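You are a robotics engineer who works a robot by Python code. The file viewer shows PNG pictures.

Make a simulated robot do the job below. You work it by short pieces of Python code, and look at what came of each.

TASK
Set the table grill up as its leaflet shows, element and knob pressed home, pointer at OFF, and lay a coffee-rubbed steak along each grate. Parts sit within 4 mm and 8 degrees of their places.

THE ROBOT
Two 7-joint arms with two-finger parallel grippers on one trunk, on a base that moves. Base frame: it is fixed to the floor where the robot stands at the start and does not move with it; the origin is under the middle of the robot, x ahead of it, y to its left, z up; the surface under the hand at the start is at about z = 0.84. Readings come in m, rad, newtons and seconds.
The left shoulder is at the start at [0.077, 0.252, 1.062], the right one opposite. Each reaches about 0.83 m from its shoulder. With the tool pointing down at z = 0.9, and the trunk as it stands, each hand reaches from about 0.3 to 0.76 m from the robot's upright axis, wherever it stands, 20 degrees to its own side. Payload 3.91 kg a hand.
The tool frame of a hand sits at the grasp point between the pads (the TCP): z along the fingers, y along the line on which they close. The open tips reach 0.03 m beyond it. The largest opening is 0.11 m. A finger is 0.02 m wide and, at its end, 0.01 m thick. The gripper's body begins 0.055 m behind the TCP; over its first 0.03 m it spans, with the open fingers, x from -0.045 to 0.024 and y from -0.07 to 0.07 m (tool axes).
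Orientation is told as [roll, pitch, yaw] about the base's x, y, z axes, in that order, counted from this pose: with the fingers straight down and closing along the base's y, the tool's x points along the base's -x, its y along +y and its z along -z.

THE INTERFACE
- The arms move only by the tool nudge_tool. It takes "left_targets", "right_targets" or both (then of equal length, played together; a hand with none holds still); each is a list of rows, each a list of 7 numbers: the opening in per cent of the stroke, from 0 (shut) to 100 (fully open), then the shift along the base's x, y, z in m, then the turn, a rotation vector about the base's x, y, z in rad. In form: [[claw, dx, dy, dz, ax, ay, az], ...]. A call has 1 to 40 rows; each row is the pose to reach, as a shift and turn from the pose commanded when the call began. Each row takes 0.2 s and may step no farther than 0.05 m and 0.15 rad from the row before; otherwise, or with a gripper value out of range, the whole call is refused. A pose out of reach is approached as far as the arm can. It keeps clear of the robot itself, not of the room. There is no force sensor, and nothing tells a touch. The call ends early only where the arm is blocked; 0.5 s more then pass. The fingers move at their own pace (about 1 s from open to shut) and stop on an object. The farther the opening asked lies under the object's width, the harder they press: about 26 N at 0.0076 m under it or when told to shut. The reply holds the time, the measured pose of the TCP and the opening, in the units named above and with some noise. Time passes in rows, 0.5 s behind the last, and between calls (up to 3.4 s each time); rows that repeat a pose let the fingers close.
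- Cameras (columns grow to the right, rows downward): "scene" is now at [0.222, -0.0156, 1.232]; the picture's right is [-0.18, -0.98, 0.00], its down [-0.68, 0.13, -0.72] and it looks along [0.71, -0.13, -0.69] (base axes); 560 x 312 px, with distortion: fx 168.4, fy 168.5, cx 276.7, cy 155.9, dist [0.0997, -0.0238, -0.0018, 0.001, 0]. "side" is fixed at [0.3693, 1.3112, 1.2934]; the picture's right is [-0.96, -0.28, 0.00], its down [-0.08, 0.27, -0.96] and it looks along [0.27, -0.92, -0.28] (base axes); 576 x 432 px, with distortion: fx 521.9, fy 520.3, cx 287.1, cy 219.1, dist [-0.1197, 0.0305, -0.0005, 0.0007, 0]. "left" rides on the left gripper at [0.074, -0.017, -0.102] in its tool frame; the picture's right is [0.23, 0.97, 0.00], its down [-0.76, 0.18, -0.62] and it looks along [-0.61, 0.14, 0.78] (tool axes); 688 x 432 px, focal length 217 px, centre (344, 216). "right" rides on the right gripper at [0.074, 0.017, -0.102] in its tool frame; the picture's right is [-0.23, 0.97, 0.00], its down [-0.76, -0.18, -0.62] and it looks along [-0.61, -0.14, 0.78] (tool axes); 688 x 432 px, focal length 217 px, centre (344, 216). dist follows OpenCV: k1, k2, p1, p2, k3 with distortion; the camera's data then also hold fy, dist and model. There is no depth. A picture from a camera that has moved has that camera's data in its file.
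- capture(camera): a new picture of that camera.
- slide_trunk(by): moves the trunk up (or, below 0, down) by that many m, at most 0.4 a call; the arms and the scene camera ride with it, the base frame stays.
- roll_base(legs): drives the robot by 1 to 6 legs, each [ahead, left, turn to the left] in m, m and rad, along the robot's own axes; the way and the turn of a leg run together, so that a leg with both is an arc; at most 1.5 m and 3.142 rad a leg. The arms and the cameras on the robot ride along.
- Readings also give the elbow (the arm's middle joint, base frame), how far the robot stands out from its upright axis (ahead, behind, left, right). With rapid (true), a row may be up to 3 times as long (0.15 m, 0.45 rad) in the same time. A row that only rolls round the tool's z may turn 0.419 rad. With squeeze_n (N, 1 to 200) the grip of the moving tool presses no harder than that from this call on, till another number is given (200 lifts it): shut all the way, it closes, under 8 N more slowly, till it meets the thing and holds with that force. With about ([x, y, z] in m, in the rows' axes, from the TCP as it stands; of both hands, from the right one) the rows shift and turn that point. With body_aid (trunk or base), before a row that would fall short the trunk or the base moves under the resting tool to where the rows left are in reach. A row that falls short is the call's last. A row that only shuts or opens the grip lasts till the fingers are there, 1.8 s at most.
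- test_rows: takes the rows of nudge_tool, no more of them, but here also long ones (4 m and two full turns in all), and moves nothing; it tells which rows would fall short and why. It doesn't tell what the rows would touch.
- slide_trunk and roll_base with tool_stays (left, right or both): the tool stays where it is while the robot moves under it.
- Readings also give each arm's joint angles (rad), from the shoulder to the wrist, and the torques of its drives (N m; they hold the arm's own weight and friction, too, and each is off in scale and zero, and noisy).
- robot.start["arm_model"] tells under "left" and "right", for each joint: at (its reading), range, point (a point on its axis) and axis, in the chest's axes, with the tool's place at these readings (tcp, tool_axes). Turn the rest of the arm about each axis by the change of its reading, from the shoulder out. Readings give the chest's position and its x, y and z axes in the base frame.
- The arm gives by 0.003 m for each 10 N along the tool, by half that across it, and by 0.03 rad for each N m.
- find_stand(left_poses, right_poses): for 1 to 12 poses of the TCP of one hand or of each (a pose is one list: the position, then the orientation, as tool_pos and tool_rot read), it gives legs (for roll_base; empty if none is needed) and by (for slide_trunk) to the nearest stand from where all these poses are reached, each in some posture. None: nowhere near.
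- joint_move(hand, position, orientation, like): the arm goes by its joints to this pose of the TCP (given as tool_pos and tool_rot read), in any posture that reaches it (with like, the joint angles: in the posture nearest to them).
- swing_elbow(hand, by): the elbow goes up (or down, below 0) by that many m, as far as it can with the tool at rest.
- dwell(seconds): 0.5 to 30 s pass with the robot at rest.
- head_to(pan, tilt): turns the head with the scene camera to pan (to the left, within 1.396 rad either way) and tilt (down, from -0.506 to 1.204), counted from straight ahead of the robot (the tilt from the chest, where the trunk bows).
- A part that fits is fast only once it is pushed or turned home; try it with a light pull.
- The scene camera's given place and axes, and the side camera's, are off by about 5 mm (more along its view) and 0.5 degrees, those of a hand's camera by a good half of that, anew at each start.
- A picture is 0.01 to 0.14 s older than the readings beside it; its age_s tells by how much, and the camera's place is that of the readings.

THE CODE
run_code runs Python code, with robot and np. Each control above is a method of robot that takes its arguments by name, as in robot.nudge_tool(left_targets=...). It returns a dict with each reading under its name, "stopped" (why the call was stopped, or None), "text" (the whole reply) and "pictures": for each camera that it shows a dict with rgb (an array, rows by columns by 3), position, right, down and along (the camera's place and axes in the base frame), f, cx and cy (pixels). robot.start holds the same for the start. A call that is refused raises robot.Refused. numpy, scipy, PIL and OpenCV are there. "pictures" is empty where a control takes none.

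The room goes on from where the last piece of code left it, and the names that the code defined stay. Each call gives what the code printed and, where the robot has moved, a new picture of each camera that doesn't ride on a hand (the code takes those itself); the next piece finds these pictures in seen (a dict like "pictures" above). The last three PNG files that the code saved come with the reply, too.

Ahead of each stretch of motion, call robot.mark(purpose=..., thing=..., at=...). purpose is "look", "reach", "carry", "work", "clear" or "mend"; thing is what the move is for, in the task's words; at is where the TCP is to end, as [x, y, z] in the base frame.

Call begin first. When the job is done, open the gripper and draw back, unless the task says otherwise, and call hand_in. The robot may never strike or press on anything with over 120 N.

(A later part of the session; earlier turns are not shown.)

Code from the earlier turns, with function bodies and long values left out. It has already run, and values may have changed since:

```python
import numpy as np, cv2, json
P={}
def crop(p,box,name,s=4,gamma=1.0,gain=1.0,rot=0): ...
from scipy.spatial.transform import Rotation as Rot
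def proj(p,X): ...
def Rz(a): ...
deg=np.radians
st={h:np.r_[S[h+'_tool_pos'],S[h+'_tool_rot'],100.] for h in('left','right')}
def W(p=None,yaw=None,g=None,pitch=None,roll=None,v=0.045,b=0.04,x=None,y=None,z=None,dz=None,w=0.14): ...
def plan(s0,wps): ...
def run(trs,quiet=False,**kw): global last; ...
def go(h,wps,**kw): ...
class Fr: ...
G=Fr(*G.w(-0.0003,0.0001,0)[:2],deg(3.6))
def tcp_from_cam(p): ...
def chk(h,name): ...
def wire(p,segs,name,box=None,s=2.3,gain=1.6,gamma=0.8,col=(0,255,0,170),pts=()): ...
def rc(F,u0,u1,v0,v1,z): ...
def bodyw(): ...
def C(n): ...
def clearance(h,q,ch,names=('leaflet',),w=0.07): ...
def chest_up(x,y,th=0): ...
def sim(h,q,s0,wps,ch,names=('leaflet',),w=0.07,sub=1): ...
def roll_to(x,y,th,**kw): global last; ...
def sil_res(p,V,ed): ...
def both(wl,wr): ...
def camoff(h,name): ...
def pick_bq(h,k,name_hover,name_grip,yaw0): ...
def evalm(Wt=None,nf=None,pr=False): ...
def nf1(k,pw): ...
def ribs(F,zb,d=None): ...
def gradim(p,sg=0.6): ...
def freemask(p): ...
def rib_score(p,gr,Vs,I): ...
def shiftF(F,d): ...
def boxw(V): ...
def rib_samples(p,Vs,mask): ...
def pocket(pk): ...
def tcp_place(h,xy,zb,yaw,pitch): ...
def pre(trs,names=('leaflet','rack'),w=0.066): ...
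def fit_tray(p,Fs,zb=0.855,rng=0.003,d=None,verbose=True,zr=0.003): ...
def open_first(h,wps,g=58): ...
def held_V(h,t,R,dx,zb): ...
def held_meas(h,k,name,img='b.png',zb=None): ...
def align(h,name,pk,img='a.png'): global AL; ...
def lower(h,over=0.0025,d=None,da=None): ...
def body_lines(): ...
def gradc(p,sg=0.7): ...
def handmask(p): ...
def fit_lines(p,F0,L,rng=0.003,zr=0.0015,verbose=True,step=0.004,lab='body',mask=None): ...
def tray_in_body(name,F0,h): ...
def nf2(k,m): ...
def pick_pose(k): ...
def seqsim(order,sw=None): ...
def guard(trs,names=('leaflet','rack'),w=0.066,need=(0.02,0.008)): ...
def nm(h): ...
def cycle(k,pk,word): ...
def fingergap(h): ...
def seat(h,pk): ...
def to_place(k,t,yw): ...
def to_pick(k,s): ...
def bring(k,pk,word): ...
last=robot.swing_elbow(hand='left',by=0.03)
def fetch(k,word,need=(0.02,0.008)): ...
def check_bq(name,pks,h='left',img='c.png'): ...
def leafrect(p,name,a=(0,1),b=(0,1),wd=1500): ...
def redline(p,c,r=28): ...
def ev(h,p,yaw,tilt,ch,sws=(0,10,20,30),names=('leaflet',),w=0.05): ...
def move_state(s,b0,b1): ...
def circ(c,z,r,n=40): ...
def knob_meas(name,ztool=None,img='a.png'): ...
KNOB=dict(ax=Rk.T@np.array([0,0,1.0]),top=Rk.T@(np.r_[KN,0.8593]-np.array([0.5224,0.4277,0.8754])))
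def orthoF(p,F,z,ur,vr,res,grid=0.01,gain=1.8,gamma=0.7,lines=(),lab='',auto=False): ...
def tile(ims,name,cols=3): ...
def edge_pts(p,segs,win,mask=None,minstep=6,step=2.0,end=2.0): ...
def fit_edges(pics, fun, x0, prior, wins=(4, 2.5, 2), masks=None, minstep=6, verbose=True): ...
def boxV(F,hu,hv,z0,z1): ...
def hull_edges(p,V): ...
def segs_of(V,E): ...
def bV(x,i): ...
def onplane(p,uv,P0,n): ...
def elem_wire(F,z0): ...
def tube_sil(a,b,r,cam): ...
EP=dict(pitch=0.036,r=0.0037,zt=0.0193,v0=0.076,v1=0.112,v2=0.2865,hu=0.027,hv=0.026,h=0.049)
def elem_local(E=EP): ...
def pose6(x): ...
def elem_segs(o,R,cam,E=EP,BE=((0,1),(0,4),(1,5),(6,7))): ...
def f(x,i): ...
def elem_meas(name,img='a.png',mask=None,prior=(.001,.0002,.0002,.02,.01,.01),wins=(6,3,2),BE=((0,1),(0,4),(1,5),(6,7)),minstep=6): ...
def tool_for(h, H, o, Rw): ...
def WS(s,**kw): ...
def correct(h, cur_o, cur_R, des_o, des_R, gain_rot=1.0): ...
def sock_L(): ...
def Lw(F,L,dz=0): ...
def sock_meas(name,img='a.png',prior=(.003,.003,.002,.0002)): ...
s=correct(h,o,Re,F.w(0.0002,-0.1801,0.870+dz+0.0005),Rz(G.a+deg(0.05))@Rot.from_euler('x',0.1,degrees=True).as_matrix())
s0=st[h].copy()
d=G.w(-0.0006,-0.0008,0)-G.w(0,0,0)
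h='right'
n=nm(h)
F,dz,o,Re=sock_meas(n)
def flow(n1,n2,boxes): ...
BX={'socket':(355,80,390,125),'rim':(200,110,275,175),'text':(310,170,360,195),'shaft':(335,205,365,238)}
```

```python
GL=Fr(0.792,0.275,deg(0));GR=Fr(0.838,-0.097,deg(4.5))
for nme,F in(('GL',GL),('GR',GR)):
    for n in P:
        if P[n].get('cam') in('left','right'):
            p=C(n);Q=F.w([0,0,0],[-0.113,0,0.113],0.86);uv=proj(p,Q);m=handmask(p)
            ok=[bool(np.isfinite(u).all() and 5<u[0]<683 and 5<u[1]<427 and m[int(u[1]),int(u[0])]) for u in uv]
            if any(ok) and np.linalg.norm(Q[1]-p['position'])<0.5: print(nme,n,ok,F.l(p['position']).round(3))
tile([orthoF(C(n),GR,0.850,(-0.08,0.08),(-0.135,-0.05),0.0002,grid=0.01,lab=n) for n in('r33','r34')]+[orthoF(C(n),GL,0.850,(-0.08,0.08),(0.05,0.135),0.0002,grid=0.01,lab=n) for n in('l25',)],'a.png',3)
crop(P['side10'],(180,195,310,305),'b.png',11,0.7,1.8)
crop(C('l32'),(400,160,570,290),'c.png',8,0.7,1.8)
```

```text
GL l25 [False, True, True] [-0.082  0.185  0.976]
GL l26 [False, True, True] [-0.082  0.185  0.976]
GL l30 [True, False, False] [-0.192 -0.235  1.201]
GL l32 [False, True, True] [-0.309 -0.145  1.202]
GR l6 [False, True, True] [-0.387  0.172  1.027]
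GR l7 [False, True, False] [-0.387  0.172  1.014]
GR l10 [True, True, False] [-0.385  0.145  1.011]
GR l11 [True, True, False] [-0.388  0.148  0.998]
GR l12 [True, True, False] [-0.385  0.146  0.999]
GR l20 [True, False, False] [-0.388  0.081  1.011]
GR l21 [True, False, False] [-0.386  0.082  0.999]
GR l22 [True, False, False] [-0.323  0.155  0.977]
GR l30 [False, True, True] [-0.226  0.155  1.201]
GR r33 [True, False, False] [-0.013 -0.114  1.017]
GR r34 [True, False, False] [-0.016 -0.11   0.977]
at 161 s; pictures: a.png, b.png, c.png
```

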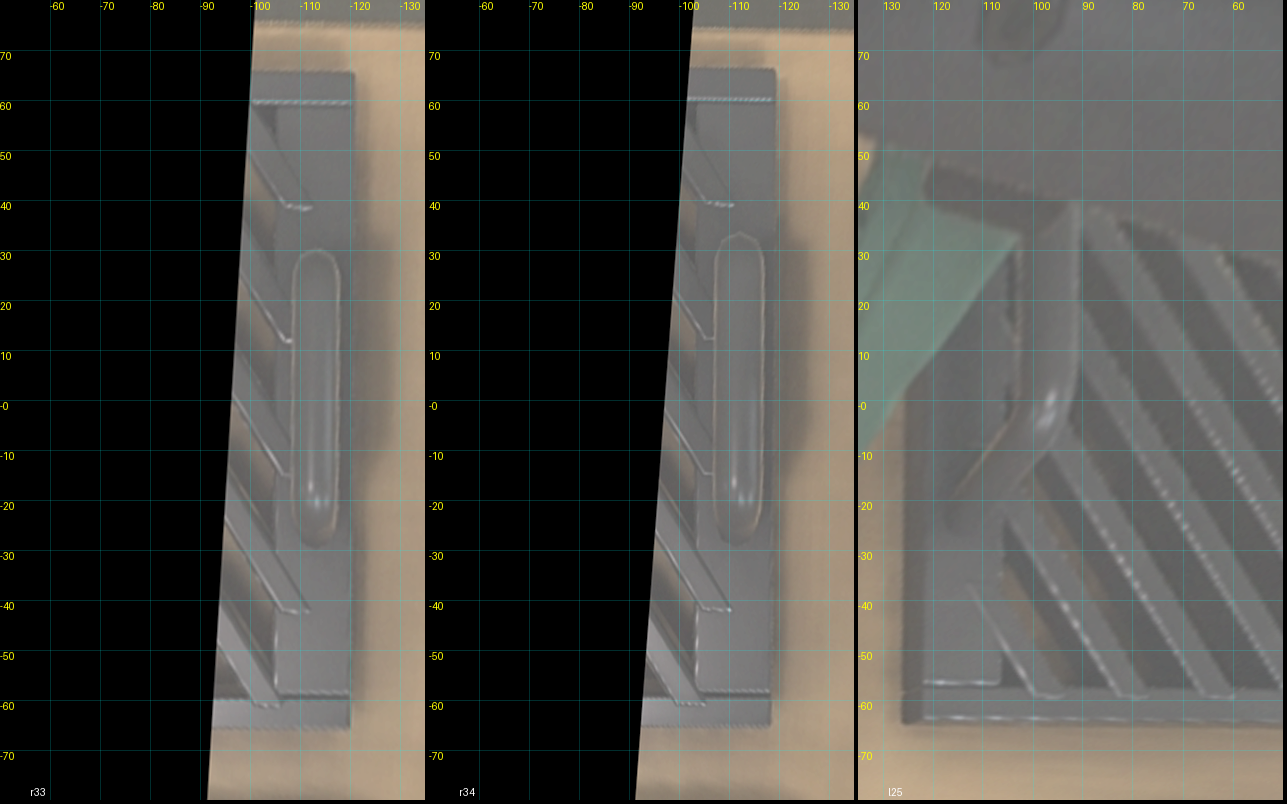

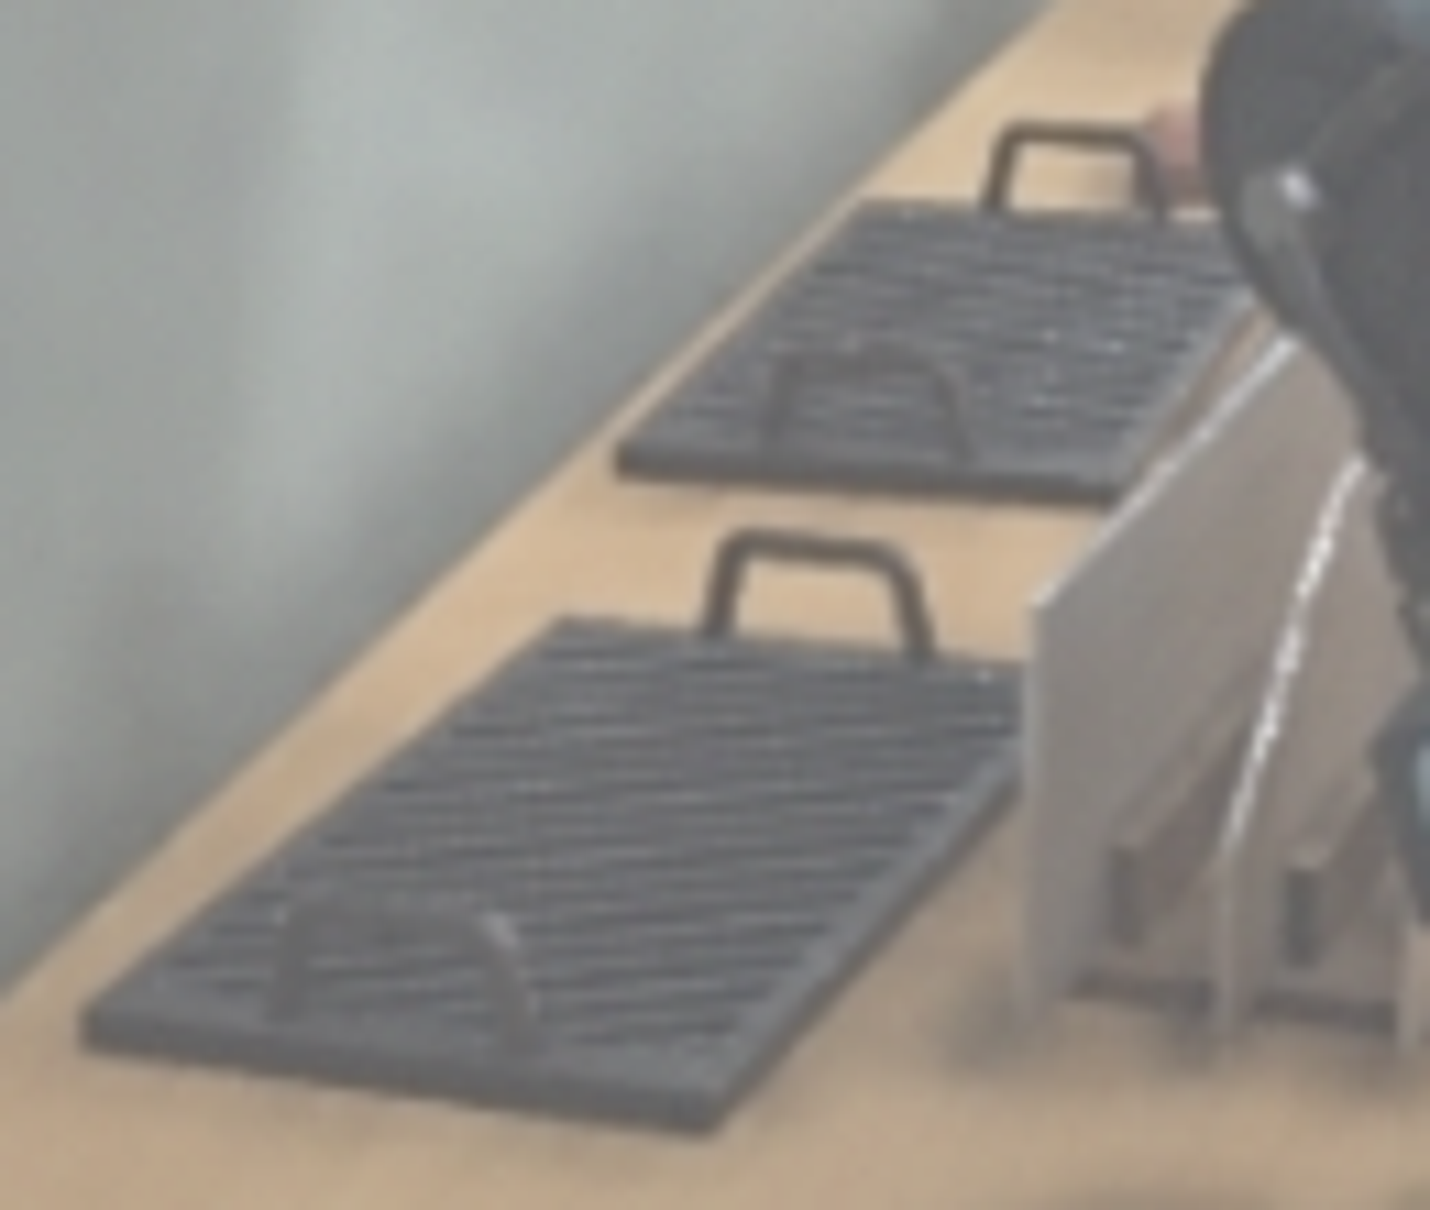

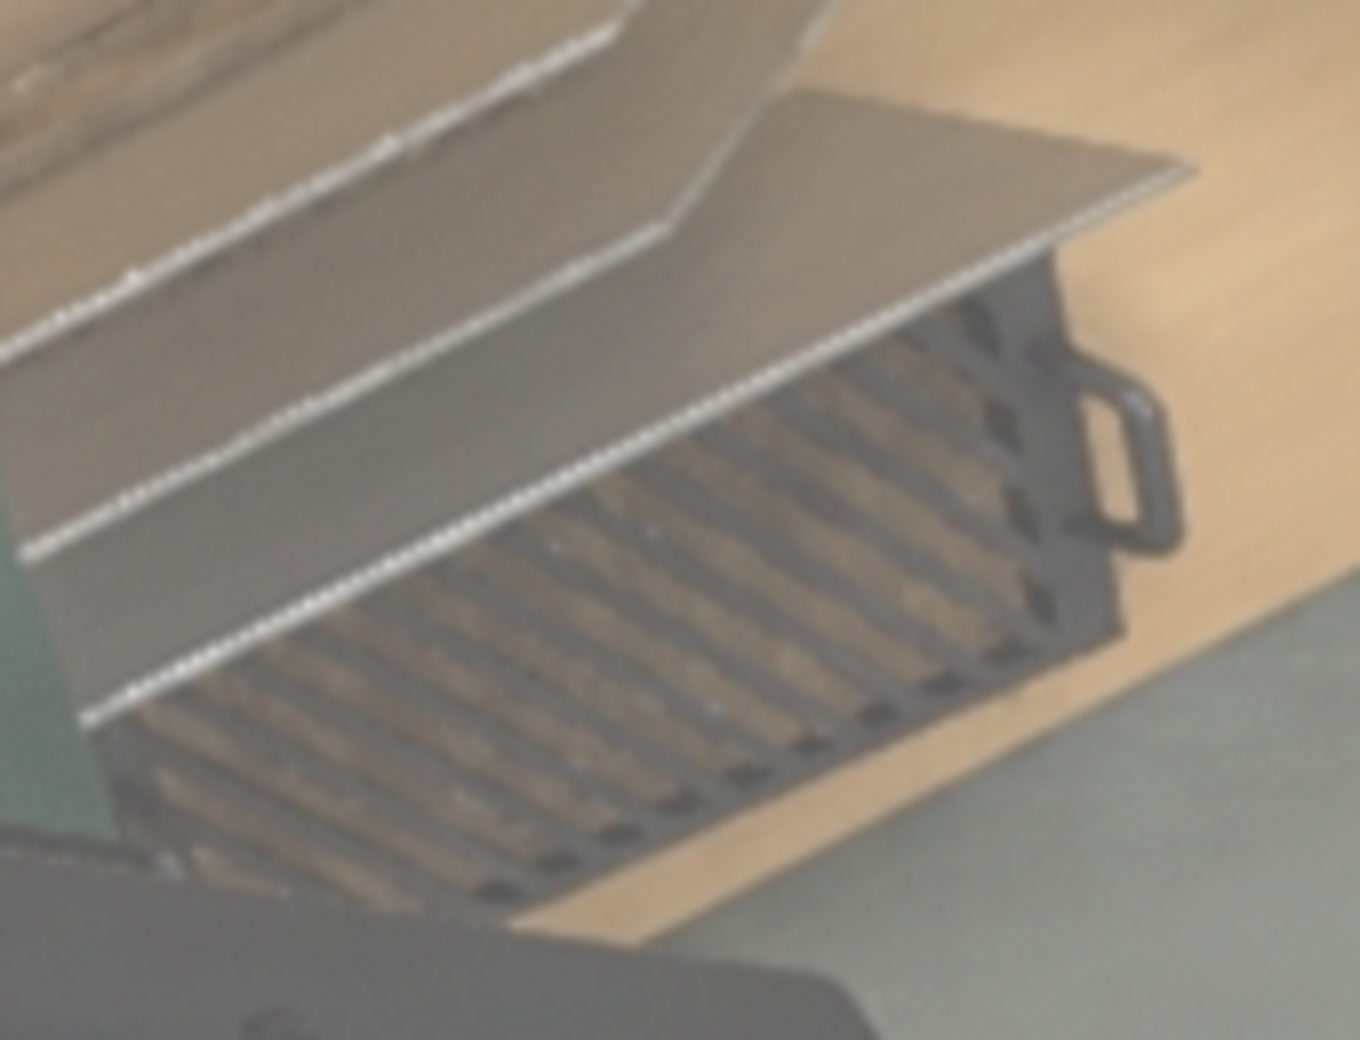

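```python
bR=tuple(last['robot x, y, heading'][:2])+(np.degrees(last['robot x, y, heading'][2]),)
ga=np.degrees(G.a);kp=G.w(0,-0.1815,0)
def seqL(s):
    gLk=GL.w(-0.018,0.113,0);gRk=GR.w(-0.018,0.113,0);gLp=G.w(0.112,0.0665+0.018,0);gRp=G.w(0.112,-0.0665+0.018,0);sL=G.w(0.065,0.141,0);sR=G.w(0.065,-0.141,0);sB=G.w(0.128,0,0)
    return [('knob',[W((kp[0],kp[1]-0.008,1.02),yaw=deg(-87)),W(z=0.955)]),
     ('gR',[W(z=1.0),W((gRk[0],gRk[1],0.97),yaw=GR.a,pitch=0),W(z=0.88)]),('gRp',[W(z=0.98),W((gRp[0],gRp[1],0.98),yaw=deg(ga-90)),W(z=0.943)]),
     ('gL',[W(z=1.0),W((gLk[0],gLk[1],1.0),yaw=0),W(z=0.88)]),('gLp',[W(z=1.0),W((0.72,0.0,1.0)),W((0.62,-0.02,1.0),yaw=deg(ga-90)),W((gLp[0],gLp[1],0.98)),W(z=0.943)]),
     ('s1',[W(z=1.0),W((0.608,0.15,1.0),yaw=deg(-90),pitch=deg(15)),W(z=0.942)]),('s1p',[W(z=1.04),W((0.60,-0.12,1.04)),W((0.56,-0.1,1.04),yaw=G.a),W((sL[0],sL[1],1.04)),W(z=1.0)]),
     ('s2',[W(z=1.06),W((0.645,0.15,1.02),yaw=deg(-90)),W(z=0.942)]),('s2p',[W(z=1.04),W((0.62,-0.16,1.04)),W((0.56,-0.2,1.04),yaw=G.a),W((sR[0],sR[1],1.04)),W(z=1.0)]),
     ('s3',[W(z=1.06),W((0.681,0.218,1.02),yaw=deg(-90),pitch=0),W(z=0.942)]),('s3p',[W(z=1.04),W((sB[0],sB[1],1.04),yaw=deg(ga-90)),W(z=1.0)])]
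for Lp in((0.13,-0.08,-22),(0.125,-0.07,-27),(0.13,-0.10,-24)):
    print(Lp);ch_=chest_up(*Lp);s=move_state(st['left'],bR,Lp);q=last['left_joint angles']
    for nme,w in seqL(s):
        q,s,txt,c=sim('left',q,s,w,ch_,('leaflet',),w=0.03);print('  %-5s'%nme,txt,q.round(2))
```

```text
(0.13, -0.08, -22)
  knob  clear 85 leaflet/upper at [ 0.42 -0.28  0.96] | end clear 85 sw 10 | j2 margin 0.22 | err 0.0 [ 1.63 -0.18 -1.86  1.35  1.66 -1.56  0.39]
  gR    clear 44 leaflet/upper at [0.81 0.01 0.88] | end clear 44 sw 14 | j2 margin 0.24 | err 0.1 [ 1.48  0.45 -1.8   0.65  1.7  -1.2   0.66]
  gRp   clear 54 leaflet/upper at [0.81 0.01 0.9 ] | end clear 79 sw 11 | j4 margin 0.61 | err 0.1 [ 1.67  0.48 -1.9   1.89  1.42 -1.25  0.31]
  gL    clear 51 leaflet/upper at [0.77 0.39 0.88] | end clear 51 sw 29 | j4 margin 0.49 | err 0.1 [ 1.44  1.07 -1.91  0.7   1.95 -1.11 -0.05]
  gLp   clear 51 leaflet/cam at [ 0.51 -0.    0.96] | end clear 54 sw 14 | j4 margin 0.29 | err 0.1 [ 1.73  0.88 -2.02  2.2   1.31 -1.21  0.25]
  s1    clear 49 leaflet/cam at [ 0.51 -0.    0.97] | end clear 94 sw 19 | j4 margin 0.27 | err 0.0 [ 1.83  1.12 -2.13  1.98  1.35 -1.38 -0.28]
  s1p   clear 29 leaflet/cam at [0.46 0.05 1.  ] | end clear 29 sw 14 | j4 margin 0.16 | err 0.0 [ 1.92  1.09 -2.09  2.34  1.68 -1.25  1.61]
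  s2    clear 35 leaflet/hand at [0.46 0.05 1.02] | end clear 96 sw 20 | j4 margin 0.16 | err 0.0 [ 1.83  1.06 -2.13  1.83  1.4  -1.35 -0.38]
  s2p   clear 101 leaflet/upper at [0.64 0.15 0.97] | end clear 107 sw 18 | j6 margin 0.43 | err 0.0 [ 1.82  0.21 -1.93  1.61  1.95 -1.18  1.72]
  s3    clear 92 leaflet/upper at [0.68 0.22 0.94] | end clear 92 sw 19 | j3 margin 0.45 | err 0.0 [ 1.84  1.28 -2.11  1.68  1.56 -1.15 -0.79]
  s3p   clear 96 leaflet/upper at [0.68 0.22 0.97] | end clear 101 sw 17 | j4 margin 0.43 | err 0.0 [ 1.88  0.63 -1.98  2.03  1.55 -1.24  0.25]
(0.125, -0.07, -27)
  knob  clear 84 leaflet/upper at [ 0.42 -0.28  0.96] | end clear 84 sw 10 | j6 margin 0.28 | err 0.0 [ 1.64 -0.11 -1.85  1.38  1.67 -1.56  0.43]
  gR    clear 53 leaflet/upper at [0.81 0.01 0.88] | end clear 53 sw 16 | j2 margin 0.31 | err 0.1 [ 1.49  0.6  -1.82  0.81  1.69 -1.18  0.76]
  gRp   clear 61 leaflet/upper at [0.81 0.01 0.9 ] | end clear 80 sw 11 | j4 margin 0.57 | err 0.1 [ 1.67  0.56 -1.9   1.93  1.4  -1.25  0.36]
  gL    clear 63 leaflet/upper at [0.77 0.39 0.88] | end clear 63 sw 33 | j4 margin 0.44 | err 0.1 [ 1.48  1.22 -1.99  0.84  1.97 -1.05  0.01]
  gLp   clear 51 leaflet/cam at [ 0.51 -0.    0.96] | end clear 58 sw 14 | j4 margin 0.24 | err 0.1 [ 1.74  0.96 -2.04  2.25  1.28 -1.21  0.3 ]
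  s1    clear 49 leaflet/cam at [ 0.51 -0.    0.97] | end clear 92 sw 18 | j4 margin 0.23 | err 0.0 [ 1.84  1.22 -2.15  2.03  1.32 -1.39 -0.25]
  s1p   clear 29 leaflet/cam at [0.46 0.05 1.  ] | end clear 29 sw 13 | j4 margin 0.11 | err 0.0 [ 1.93  1.19 -2.1   2.39  1.66 -1.26  1.66]
  s2    clear 35 leaflet/hand at [0.46 0.05 1.02] | end clear 95 sw 20 | j4 margin 0.11 | err 0.0 [ 1.86  1.17 -2.16  1.89  1.38 -1.36 -0.34]
  s2p   clear 99 leaflet/upper at [0.64 0.15 0.97] | end clear 107 sw 19 | j3 margin 0.42 | err 0.0 [ 1.84  0.28 -1.95  1.65  1.94 -1.16  1.76]
  s3    clear 91 leaflet/upper at [0.68 0.22 0.94] | end clear 91 sw 18 | j3 margin 0.39 | err 0.0 [ 1.9   1.4  -2.17  1.74  1.53 -1.16 -0.75]
  s3p   clear 93 leaflet/upper at [0.68 0.22 0.97] | end clear 101 sw 17 | j4 margin 0.38 | err 0.0 [ 1.9   0.7  -2.01  2.07  1.54 -1.22  0.3 ]
(0.13, -0.1, -24)
  knob  clear 89 leaflet/upper at [ 0.42 -0.28  0.96] | end clear 89 sw 10 | j6 margin 0.28 | err 0.0 [ 1.64 -0.08 -1.86  1.48  1.66 -1.55  0.46]
  gR    clear 50 leaflet/upper at [0.81 0.01 0.88] | end clear 50 sw 16 | j2 margin 0.33 | err 0.1 [ 1.49  0.58 -1.81  0.8   1.69 -1.18  0.71]
  gRp   clear 59 leaflet/upper at [0.81 0.01 0.9 ] | end clear 80 sw 11 | j4 margin 0.52 | err 0.1 [ 1.67  0.58 -1.91  1.97  1.39 -1.25  0.34]
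  gL    clear 52 leaflet/upper at [0.77 0.39 0.88] | end clear 52 sw 33 | j4 margin 0.42 | err 0.1 [ 1.42  1.13 -1.93  0.67  2.01 -1.1  -0.12]
  gLp   clear 51 leaflet/cam at [ 0.51 -0.    0.96] | end clear 54 sw 15 | j4 margin 0.22 | err 0.1 [ 1.75  0.99 -2.06  2.26  1.28 -1.21  0.24]
  s1    clear 49 leaflet/cam at [ 0.51 -0.    0.97] | end clear 93 sw 18 | j4 margin 0.21 | err 0.0 [ 1.85  1.23 -2.15  2.01  1.31 -1.39 -0.32]
  s1p   clear 29 leaflet/cam at [0.46 0.05 1.  ] | end clear 29 sw 13 | j4 margin 0.11 | err 0.0 [ 1.94  1.22 -2.11  2.39  1.65 -1.28  1.57]
  s2    clear 35 leaflet/hand at [0.46 0.05 1.02] | end clear 95 sw 20 | j4 margin 0.11 | err 0.0 [ 1.86  1.17 -2.16  1.87  1.37 -1.35 -0.41]
  s2p   clear 100 leaflet/upper at [0.64 0.15 0.97] | end clear 109 sw 19 | j3 margin 0.42 | err 0.0 [ 1.85  0.3  -1.96  1.72  1.93 -1.15  1.75]
  s3    clear 91 leaflet/upper at [0.68 0.22 0.94] | end clear 91 sw 18 | j3 margin 0.40 | err 0.0 [ 1.89  1.37 -2.16  1.7   1.55 -1.15 -0.83]
  s3p   clear 94 leaflet/upper at [0.68 0.22 0.97] | end clear 101 sw 17 | j4 margin 0.37 | err 0.0 [ 1.9   0.73 -2.02  2.11  1.53 -1.23  0.26]
at 161 s; pictures: none, as the robot has not moved
```

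```python
h='right';Lp=(0.125,-0.08,-24)
w=[W(z=0.99,v=0.03,b=0.03),W((0.68,-0.40,1.08),pitch=0,roll=0,yaw=deg(-178),g=90)]
tr=open_first(h,w,g=60);guard({h:tr})
robot.mark(purpose="clear", thing="element", at=[0.68,-0.40,1.08])
run({h:tr});n=nm(h);p=chk(h,n)
EFIN=Fr(*G.w(0.0003,-0.1812,0)[:2],G.a)
wire(p,elem_wire(EFIN,0.871)+bodyw(),'a.png',s=2.3,col=(0,255,0,110))
s=move_state(st['right'],bR,Lp);print(s,move_state(np.r_[last['right_elbow'],0,0,0,0],bR,Lp)[:3],move_state(st['left'],bR,Lp))
print(min(clearance('left',last['left_joint angles'],chest_up(*(np.array(bR)+(np.array(Lp)-bR)*t)),('leaflet','rack')) for t in np.linspace(0,1,21)))
```

```text
plan right 11 rows, end sw -5 j4 0.10 err 0  | leaflet 287 hand at [ 0.42 -0.27  0.94] | rack 339 hand at [ 0.42 -0.27  0.93]
right pos [0.6807, -0.4008, 1.0794] rot [  -0.3    0.2 -177.8] w 0.099 err mm [ 0.7 -0.8 -0.6] 
   q [ 1.58   1.213 -1.368  1.852 -1.595  1.655  0.991] elbow [0.4971, -0.6501, 1.2454] sw -5 tq [14.25, 3.27, 6.35, 1.69, -0.03, 0.25, 0.11]
t 163.9 stopped None base [0.139, -0.1979, 0.401] chest [0.1321, -0.2014, 1.2596] [0.9123, 0.3845, -0.1412]
{"right joints allow a turn about the tool's z of": [1.92, -4.014]}
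r43 tcp by camera [0.6826, -0.4001, 1.0798] [  -0.15    0.25 -177.74] minus cmd mm [ 2.6 -0.1 -0.2]
[ 0.346 -0.613  1.08   0.     0.    -3.927 90.   ] [ 0.039 -0.65   1.245] [ 0.615 -0.151  1.081  0.002  0.296 -1.54   0.   ]
(np.float64(0.06306186654737805), 'leaflet', 'hand')
at 164 s; pictures: scene, side, a.png
```

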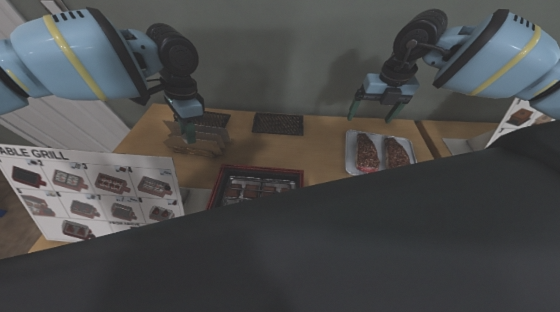

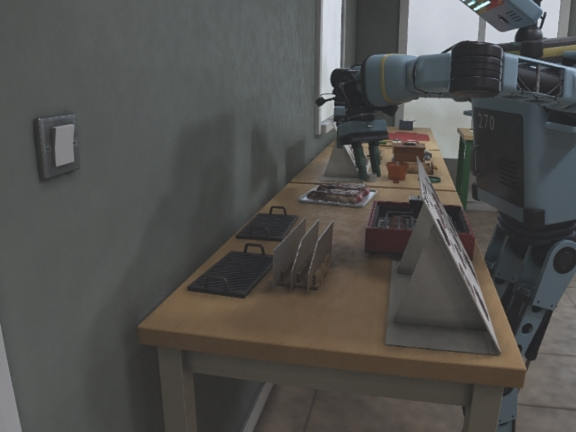

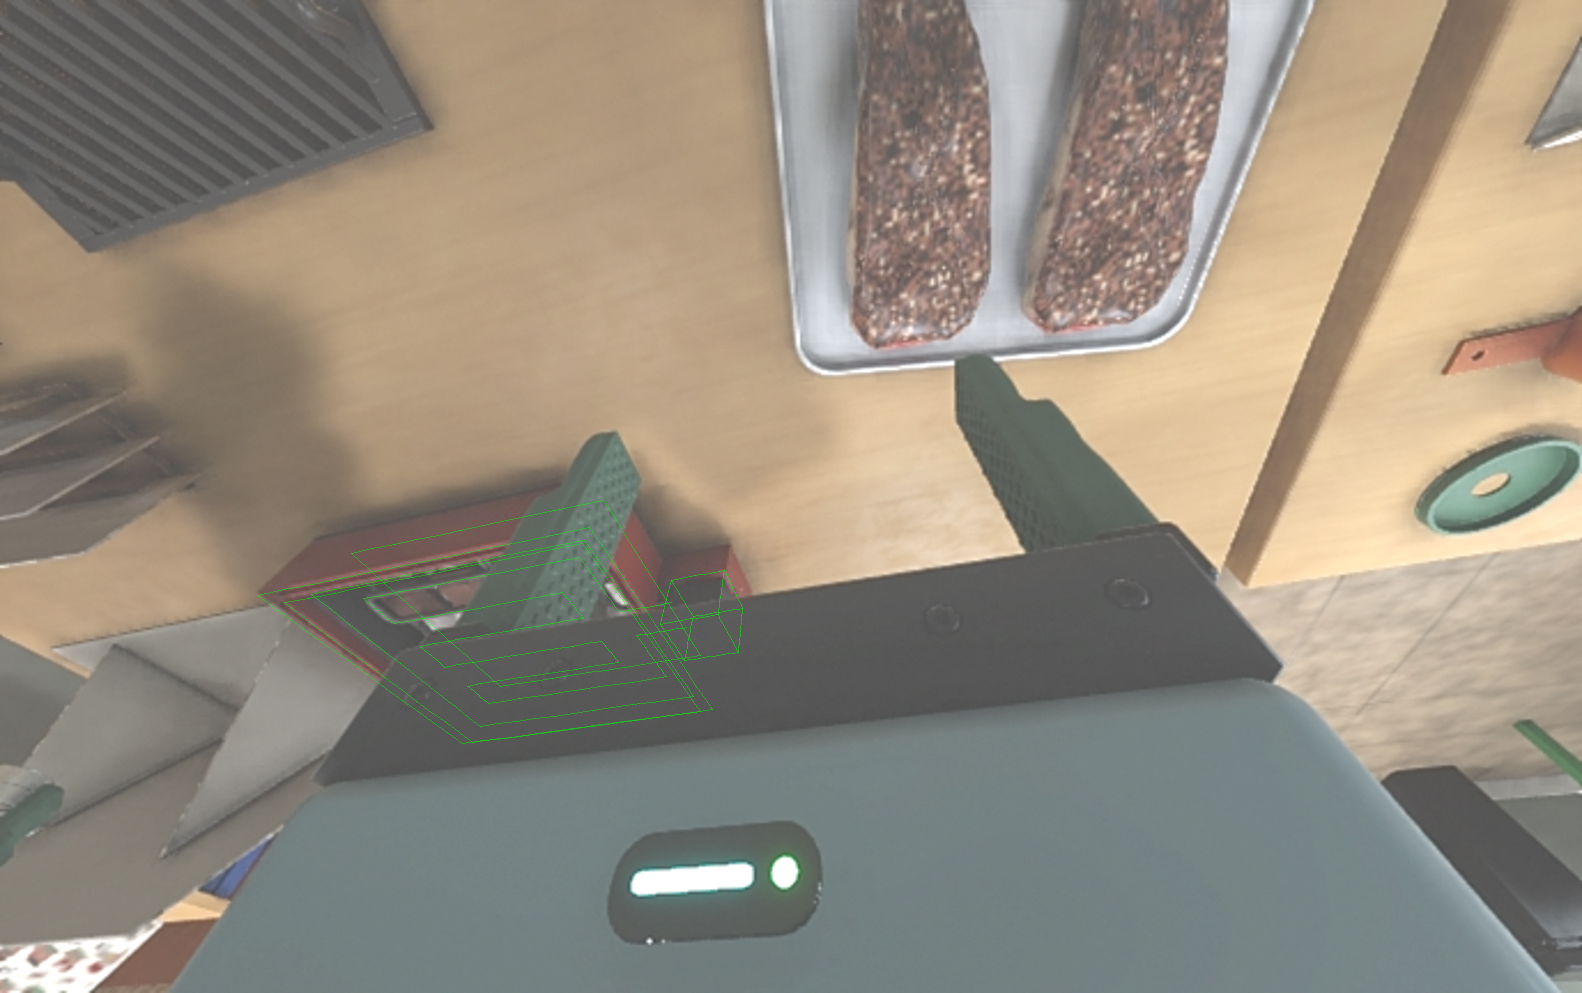

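```python
robot.mark(purpose="carry", thing="knob", at=[0.417,-0.279,0.955])
roll_to(*Lp)
h='left';n=nm(h);p=chk(h,n);c,ptr=knob_meas(n,img='b.png')
wire(p,elem_wire(EFIN,0.871)+bodyw(),'a.png',s=2.3,col=(0,255,0,110))
n2=nm('right');p2=chk('right',n2);crop(p2,(0,0,688,432),'c.png',2.2,0.8,1.5)
```

```text
leg [-0.015  0.121] -0.8198790204786391 -> [0.1258, -0.0772, -0.413] -23.663156938902997 stopped None t 166.8 out [0.549, 0.28, 0.414, 0.623]
left fk [0.6162, -0.1402, 1.0799] read [0.616, -0.1405, 1.0811] [  0.286  16.96  -87.605]
right fk [0.3527, -0.6071, 1.0793] read [0.3541, -0.6077, 1.0799] [  -0.172    0.172 -224.094]
l44 tcp by camera [0.6162, -0.1409, 1.0811] [  0.22  16.9  -87.58] minus cmd mm [ 0.1 -0.6  0.6]
knob top in tool mm [ 3.03 -0.83 17.76] shift [ 0.77 -0.9  14.87] score -0.27
 pointer in tool [-0.02  -1.    -0.006] centroid dir [ 0.002 -1.   ] [ 0.02 -1.  ]
r45 tcp by camera [0.3537, -0.6061, 1.0815] [ -0.2    0.17 135.97] minus cmd mm [0.3 1.3 2. ]
at 167 s; pictures: scene, side, b.png, a.png, c.png
```

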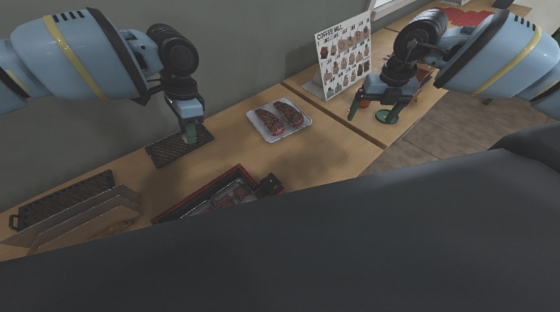

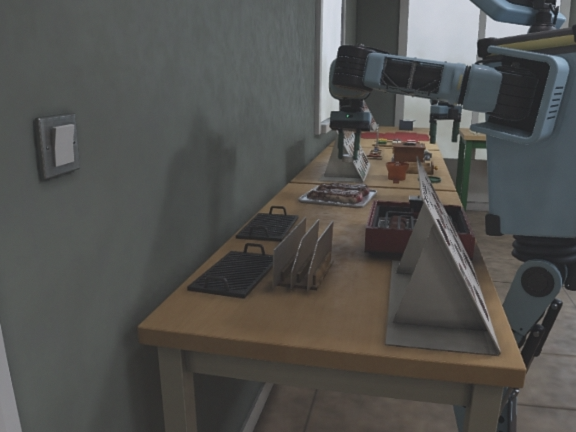

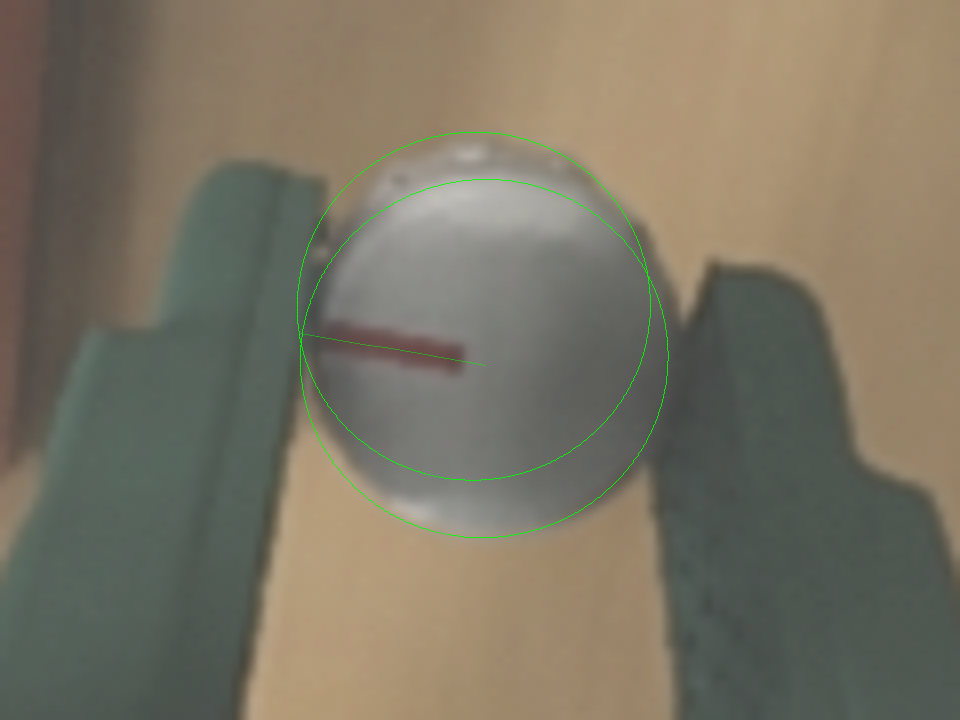

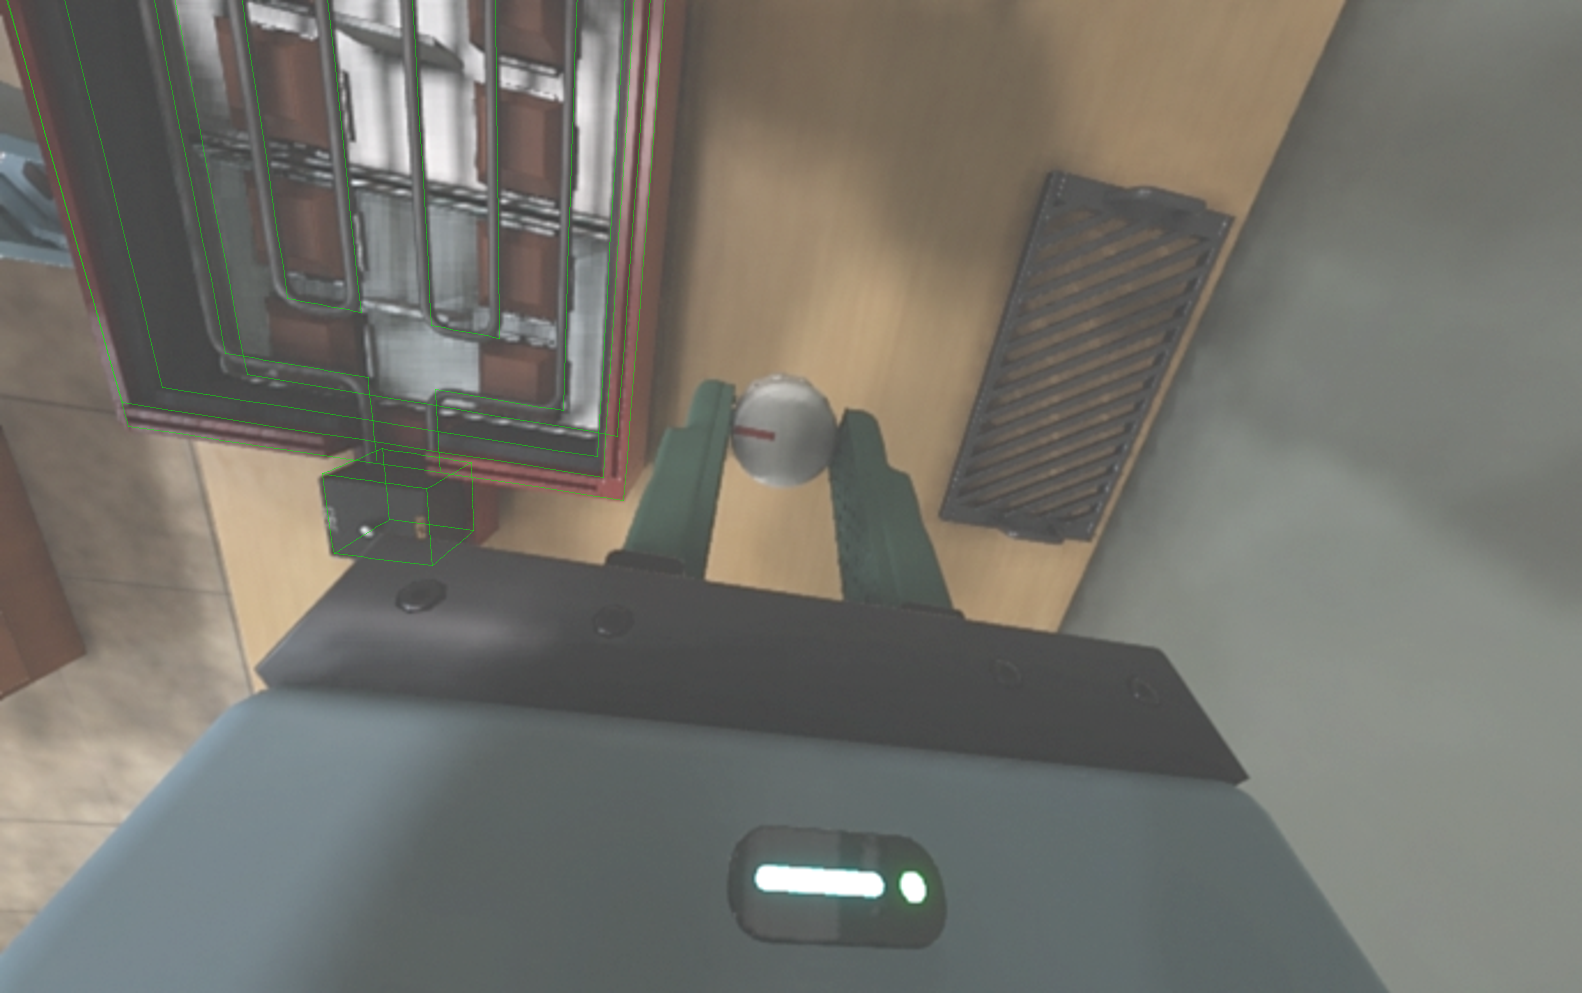

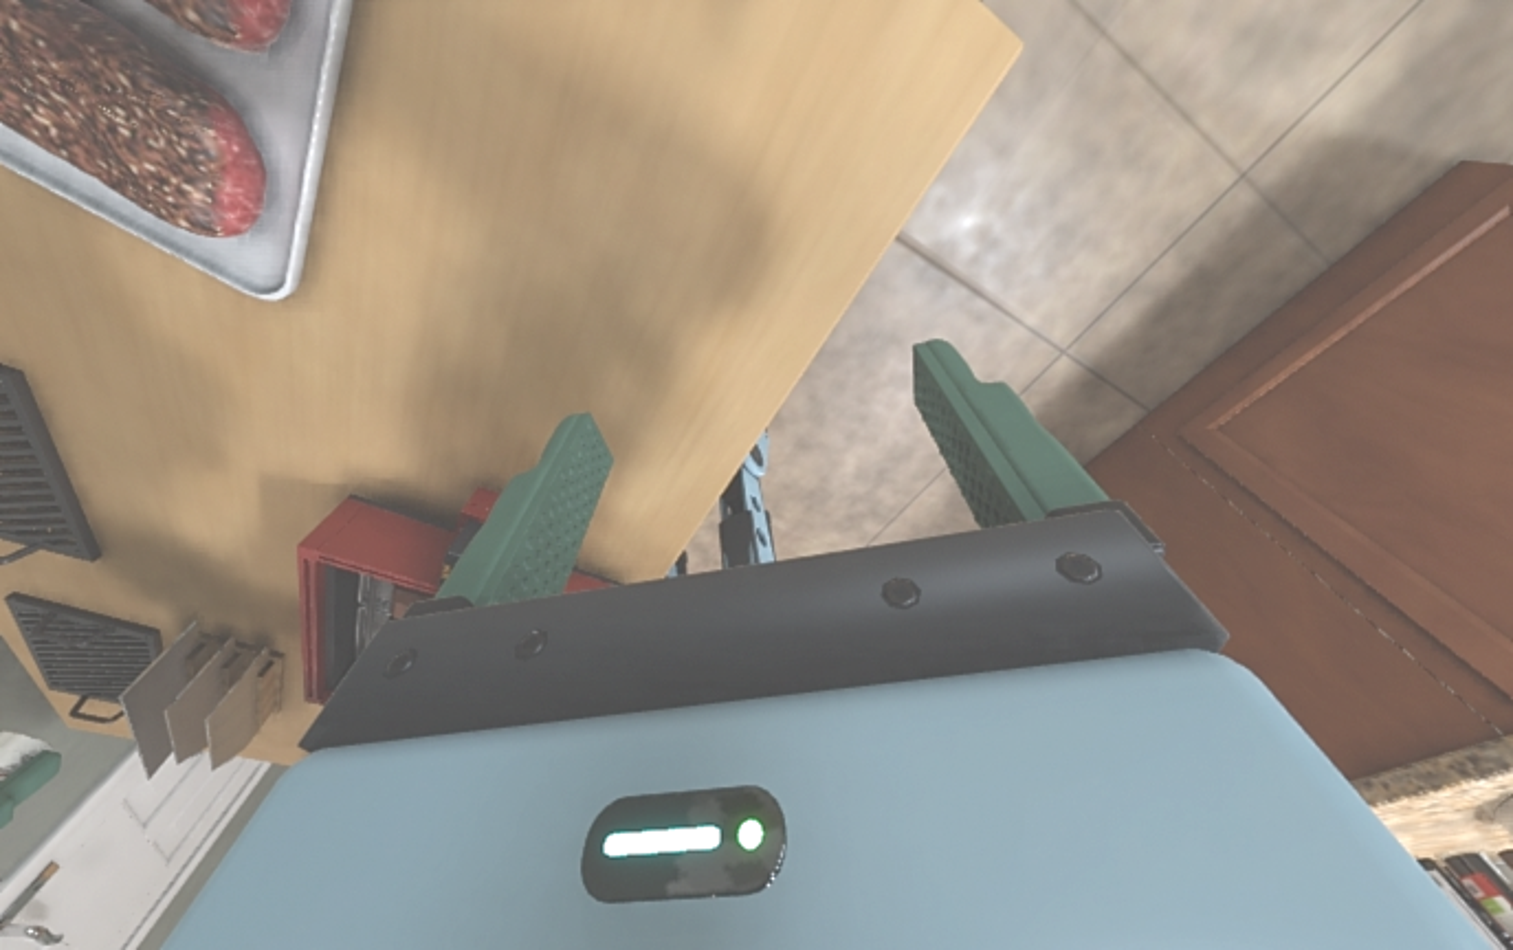

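```python
KNOB['top']=np.array([0.0031,0.0001,0.0178]);ax=KNOB['ax'];ptr=np.array([-0.018,-1,0]);ptr-=ax*(ax@ptr);ptr/=np.linalg.norm(ptr)
KH=dict(o=KNOB['top']-ax*0.0183,R=np.array([-ptr,np.cross(ax,-ptr),ax]).T)
h='left';s=tool_for(h,KH,G.w(0,-0.1813,0.9345),Rz(G.a));print(s,np.degrees(s[3:]))
tr=plan(st[h],[W((s[0],s[1],1.01),roll=s[3],pitch=s[4],yaw=s[5],b=0.03),W(z=s[2],v=0.02)]);guard({h:tr},w=0.03)
run({h:tr});n=nm(h);p=chk(h,n);print(n)
t,R=tcp_from_cam(p);ko=t+R@KH['o'];print(G.l(ko))
wire(p,elem_wire(EFIN,0.871)+bodyw()+[circ(ko,ko[2],0.016),circ(ko,ko[2]+0.0183,0.0153)],'a.png',(190,20,490,280),4.4,col=(0,255,0,110),gain=2)
```

```text
[ 0.418 -0.281  0.969  0.     0.297 -1.525] [  0.     17.    -87.386]
  plan left 9 rows, end sw 10 j2 0.25 err 0  | leaflet 87 upper at [ 0.42 -0.28  0.97] | rack 250 finger at [ 0.6  -0.15  1.07]
left pos [0.4185, -0.2823, 0.9693] rot [ -0.1  16.9 -87.2] w 0.0309 err mm [ 0.6 -1.4  0.4] 
   q [ 1.642 -0.14  -1.819  1.386  1.667 -1.593  0.412] elbow [0.5023, -0.0477, 1.2236] sw 8 tq [17.55, 0.76, 8.18, 2.49, 0.03, -0.35, 0.08]
t 168.9 stopped None base [0.1258, -0.0771, -0.415] chest [0.1169, -0.0733, 1.2588] [0.9083, -0.3941, -0.1403]
{"left joints allow a turn about the tool's z of": [3.316, -2.618]}
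l46 tcp by camera [0.418, -0.2807, 0.9695] [ -0.13  16.87 -87.24] minus cmd mm [0.2 0.2 0.6]
l46
[ 0.    -0.181  0.935]
at 169 s; pictures: scene, side, a.png
```

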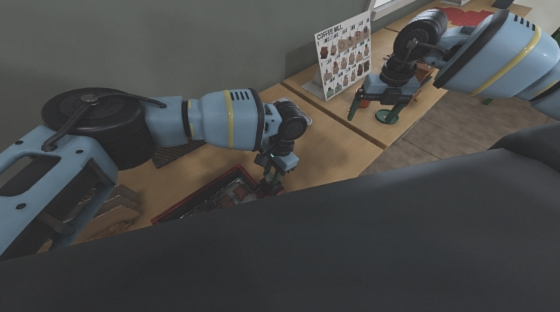

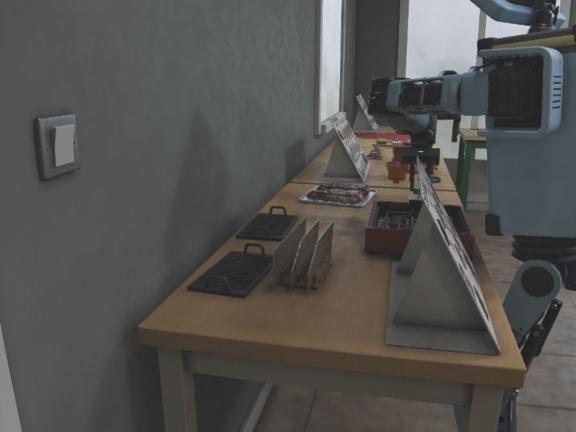

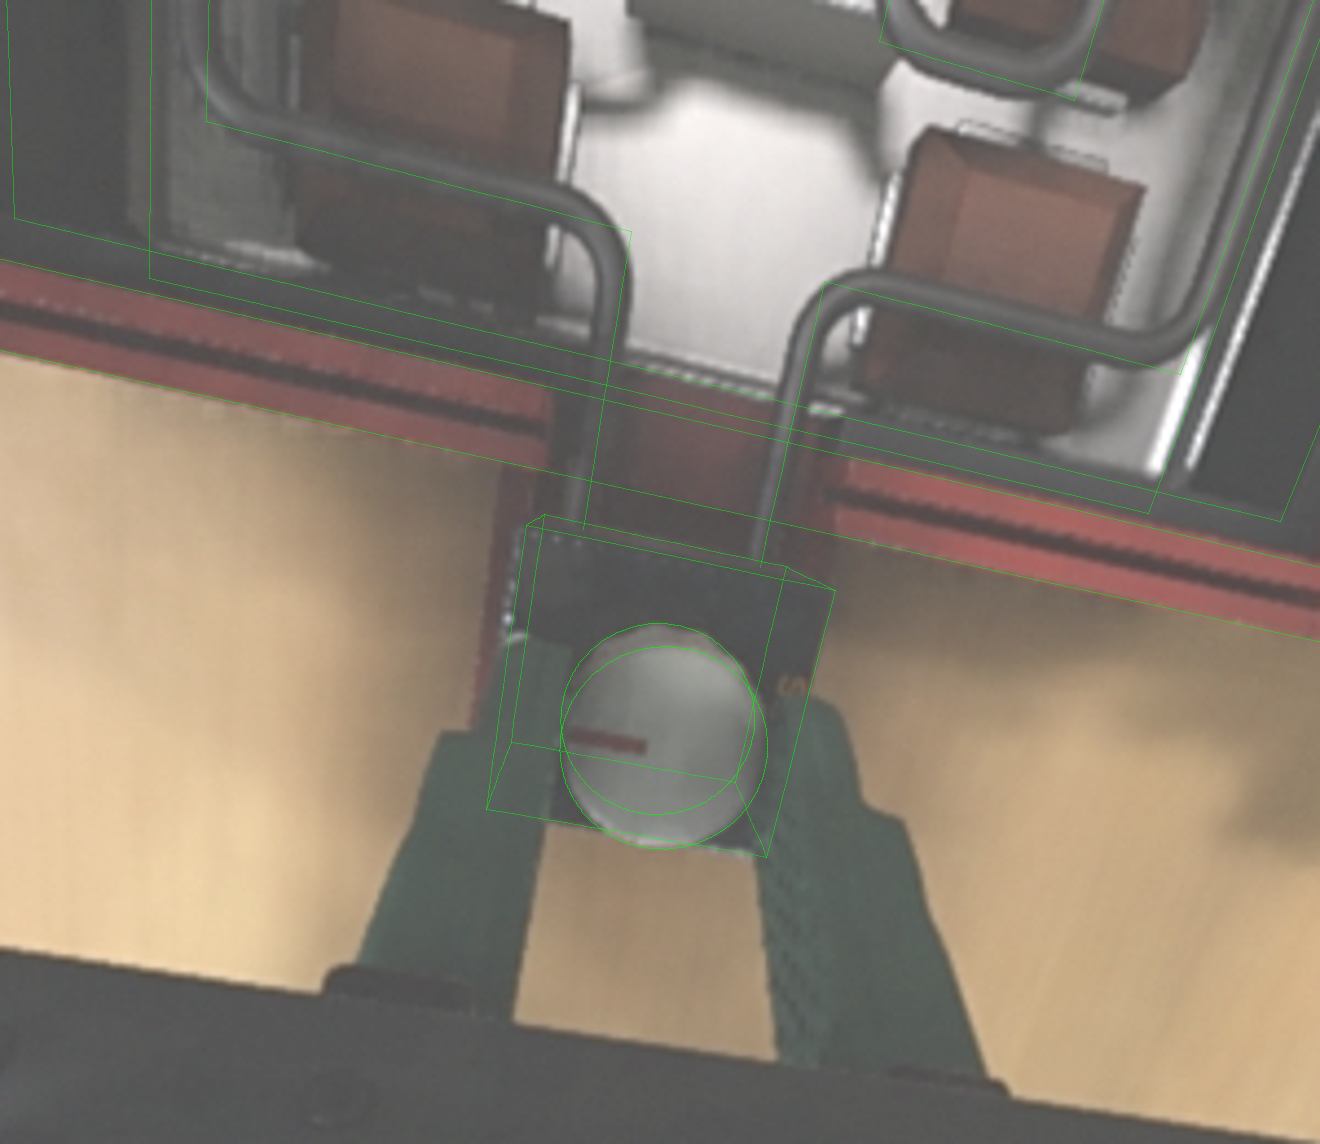

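```python
def shaft_meas(name,img='a.png',zprior=0.002,wins=(5,3,2)):
    p=C(name);t,R=tcp_from_cam(p);ko=t+R@KH['o'];cam=p['position'];pt,z=EP['pitch'],EP['zt'];T=[]
    for sg in(1,-1):
        T+=[((sg*2.5*pt,EP['v0']+0.018,z),(sg*2.5*pt,0.16,z)),((sg*(2.5*pt-0.016),EP['v0'],z),(sg*(0.5*pt+0.016),EP['v0'],z)),((sg*0.5*pt,0.050,z),(sg*0.5*pt,EP['v0']-0.014,z)),((sg*(1.5*pt-0.013),EP['v1'],z),(sg*(0.5*pt+0.013),EP['v1'],z)),((sg*0.5*pt,0.128,z),(sg*0.5*pt,0.17,z))]
    T=np.array(T);hu,hv,hh=EP['hu'],EP['hv'],EP['h'];B=np.array([((hu,0.022,hh),(hu,0.008,hh)),((-0.016,-hv,hh),(-0.008,-hv,hh)),((0.012,-hv,hh),(0.022,-hv,hh))])
    def f(x,i):
        F=shiftF(EFIN,x);TT=Lw(F,T,0.871+x[3]);return np.array(sum([tube_sil(a,b,EP['r'],cam) for a,b in TT],[])+list(Lw(F,B,0.871+x[3])))
    x=fit_edges([p],f,[-0.001,0,0,0],[.003,.003,.005,zprior],wins,[handmask(p)]);F=shiftF(EFIN,x)
    d=F.l(ko);print('  element shift',(x[[0,1,3]]*1000).round(1),'deg %.2f'%np.degrees(x[2]),'| knob bottom off shaft mm',(d[:2]*1000).round(1),'over box top %.1f'%((d[2]-0.871-x[3]-hh)*1000),'turn %.1f'%np.degrees(np.arctan2(*(R@KH['R'])[[1,0],0])-F.a))
    wire(p,list(f(x,0))+[rc(F,-hu,hu,-hv,hv,0.871+x[3]+hh)],img,(190,0,490,240),4.8,col=(0,255,0,110),gain=2);return F,x[3],ko
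F,dz,ko=shaft_meas('l46');shaft_meas('l46','b.png',0.00005)
Fb=fit_lines(C('l46'),G,body_lines(),rng=0.002)
crop(C('l46'),(285,115,400,215),'b.png',11,0.7,2.6)
```

```text
edges [203] res [0.6]
  element shift [ 0.5 -0.1  0.2] deg 1.28 | knob bottom off shaft mm [-0.7  0.1] over box top 14.2 turn -1.1
  edges [202] res [0.57]
  element shift [ 0.5 -0.   0. ] deg 1.27 | knob bottom off shaft mm [-0.7  0.1] over box top 14.4 turn -1.1
  body shift mm [-1.48  0.17] deg 0.19 dz 2.3 score 0.417 (median 0.280) 288
at 169 s; pictures: a.png, b.png
```

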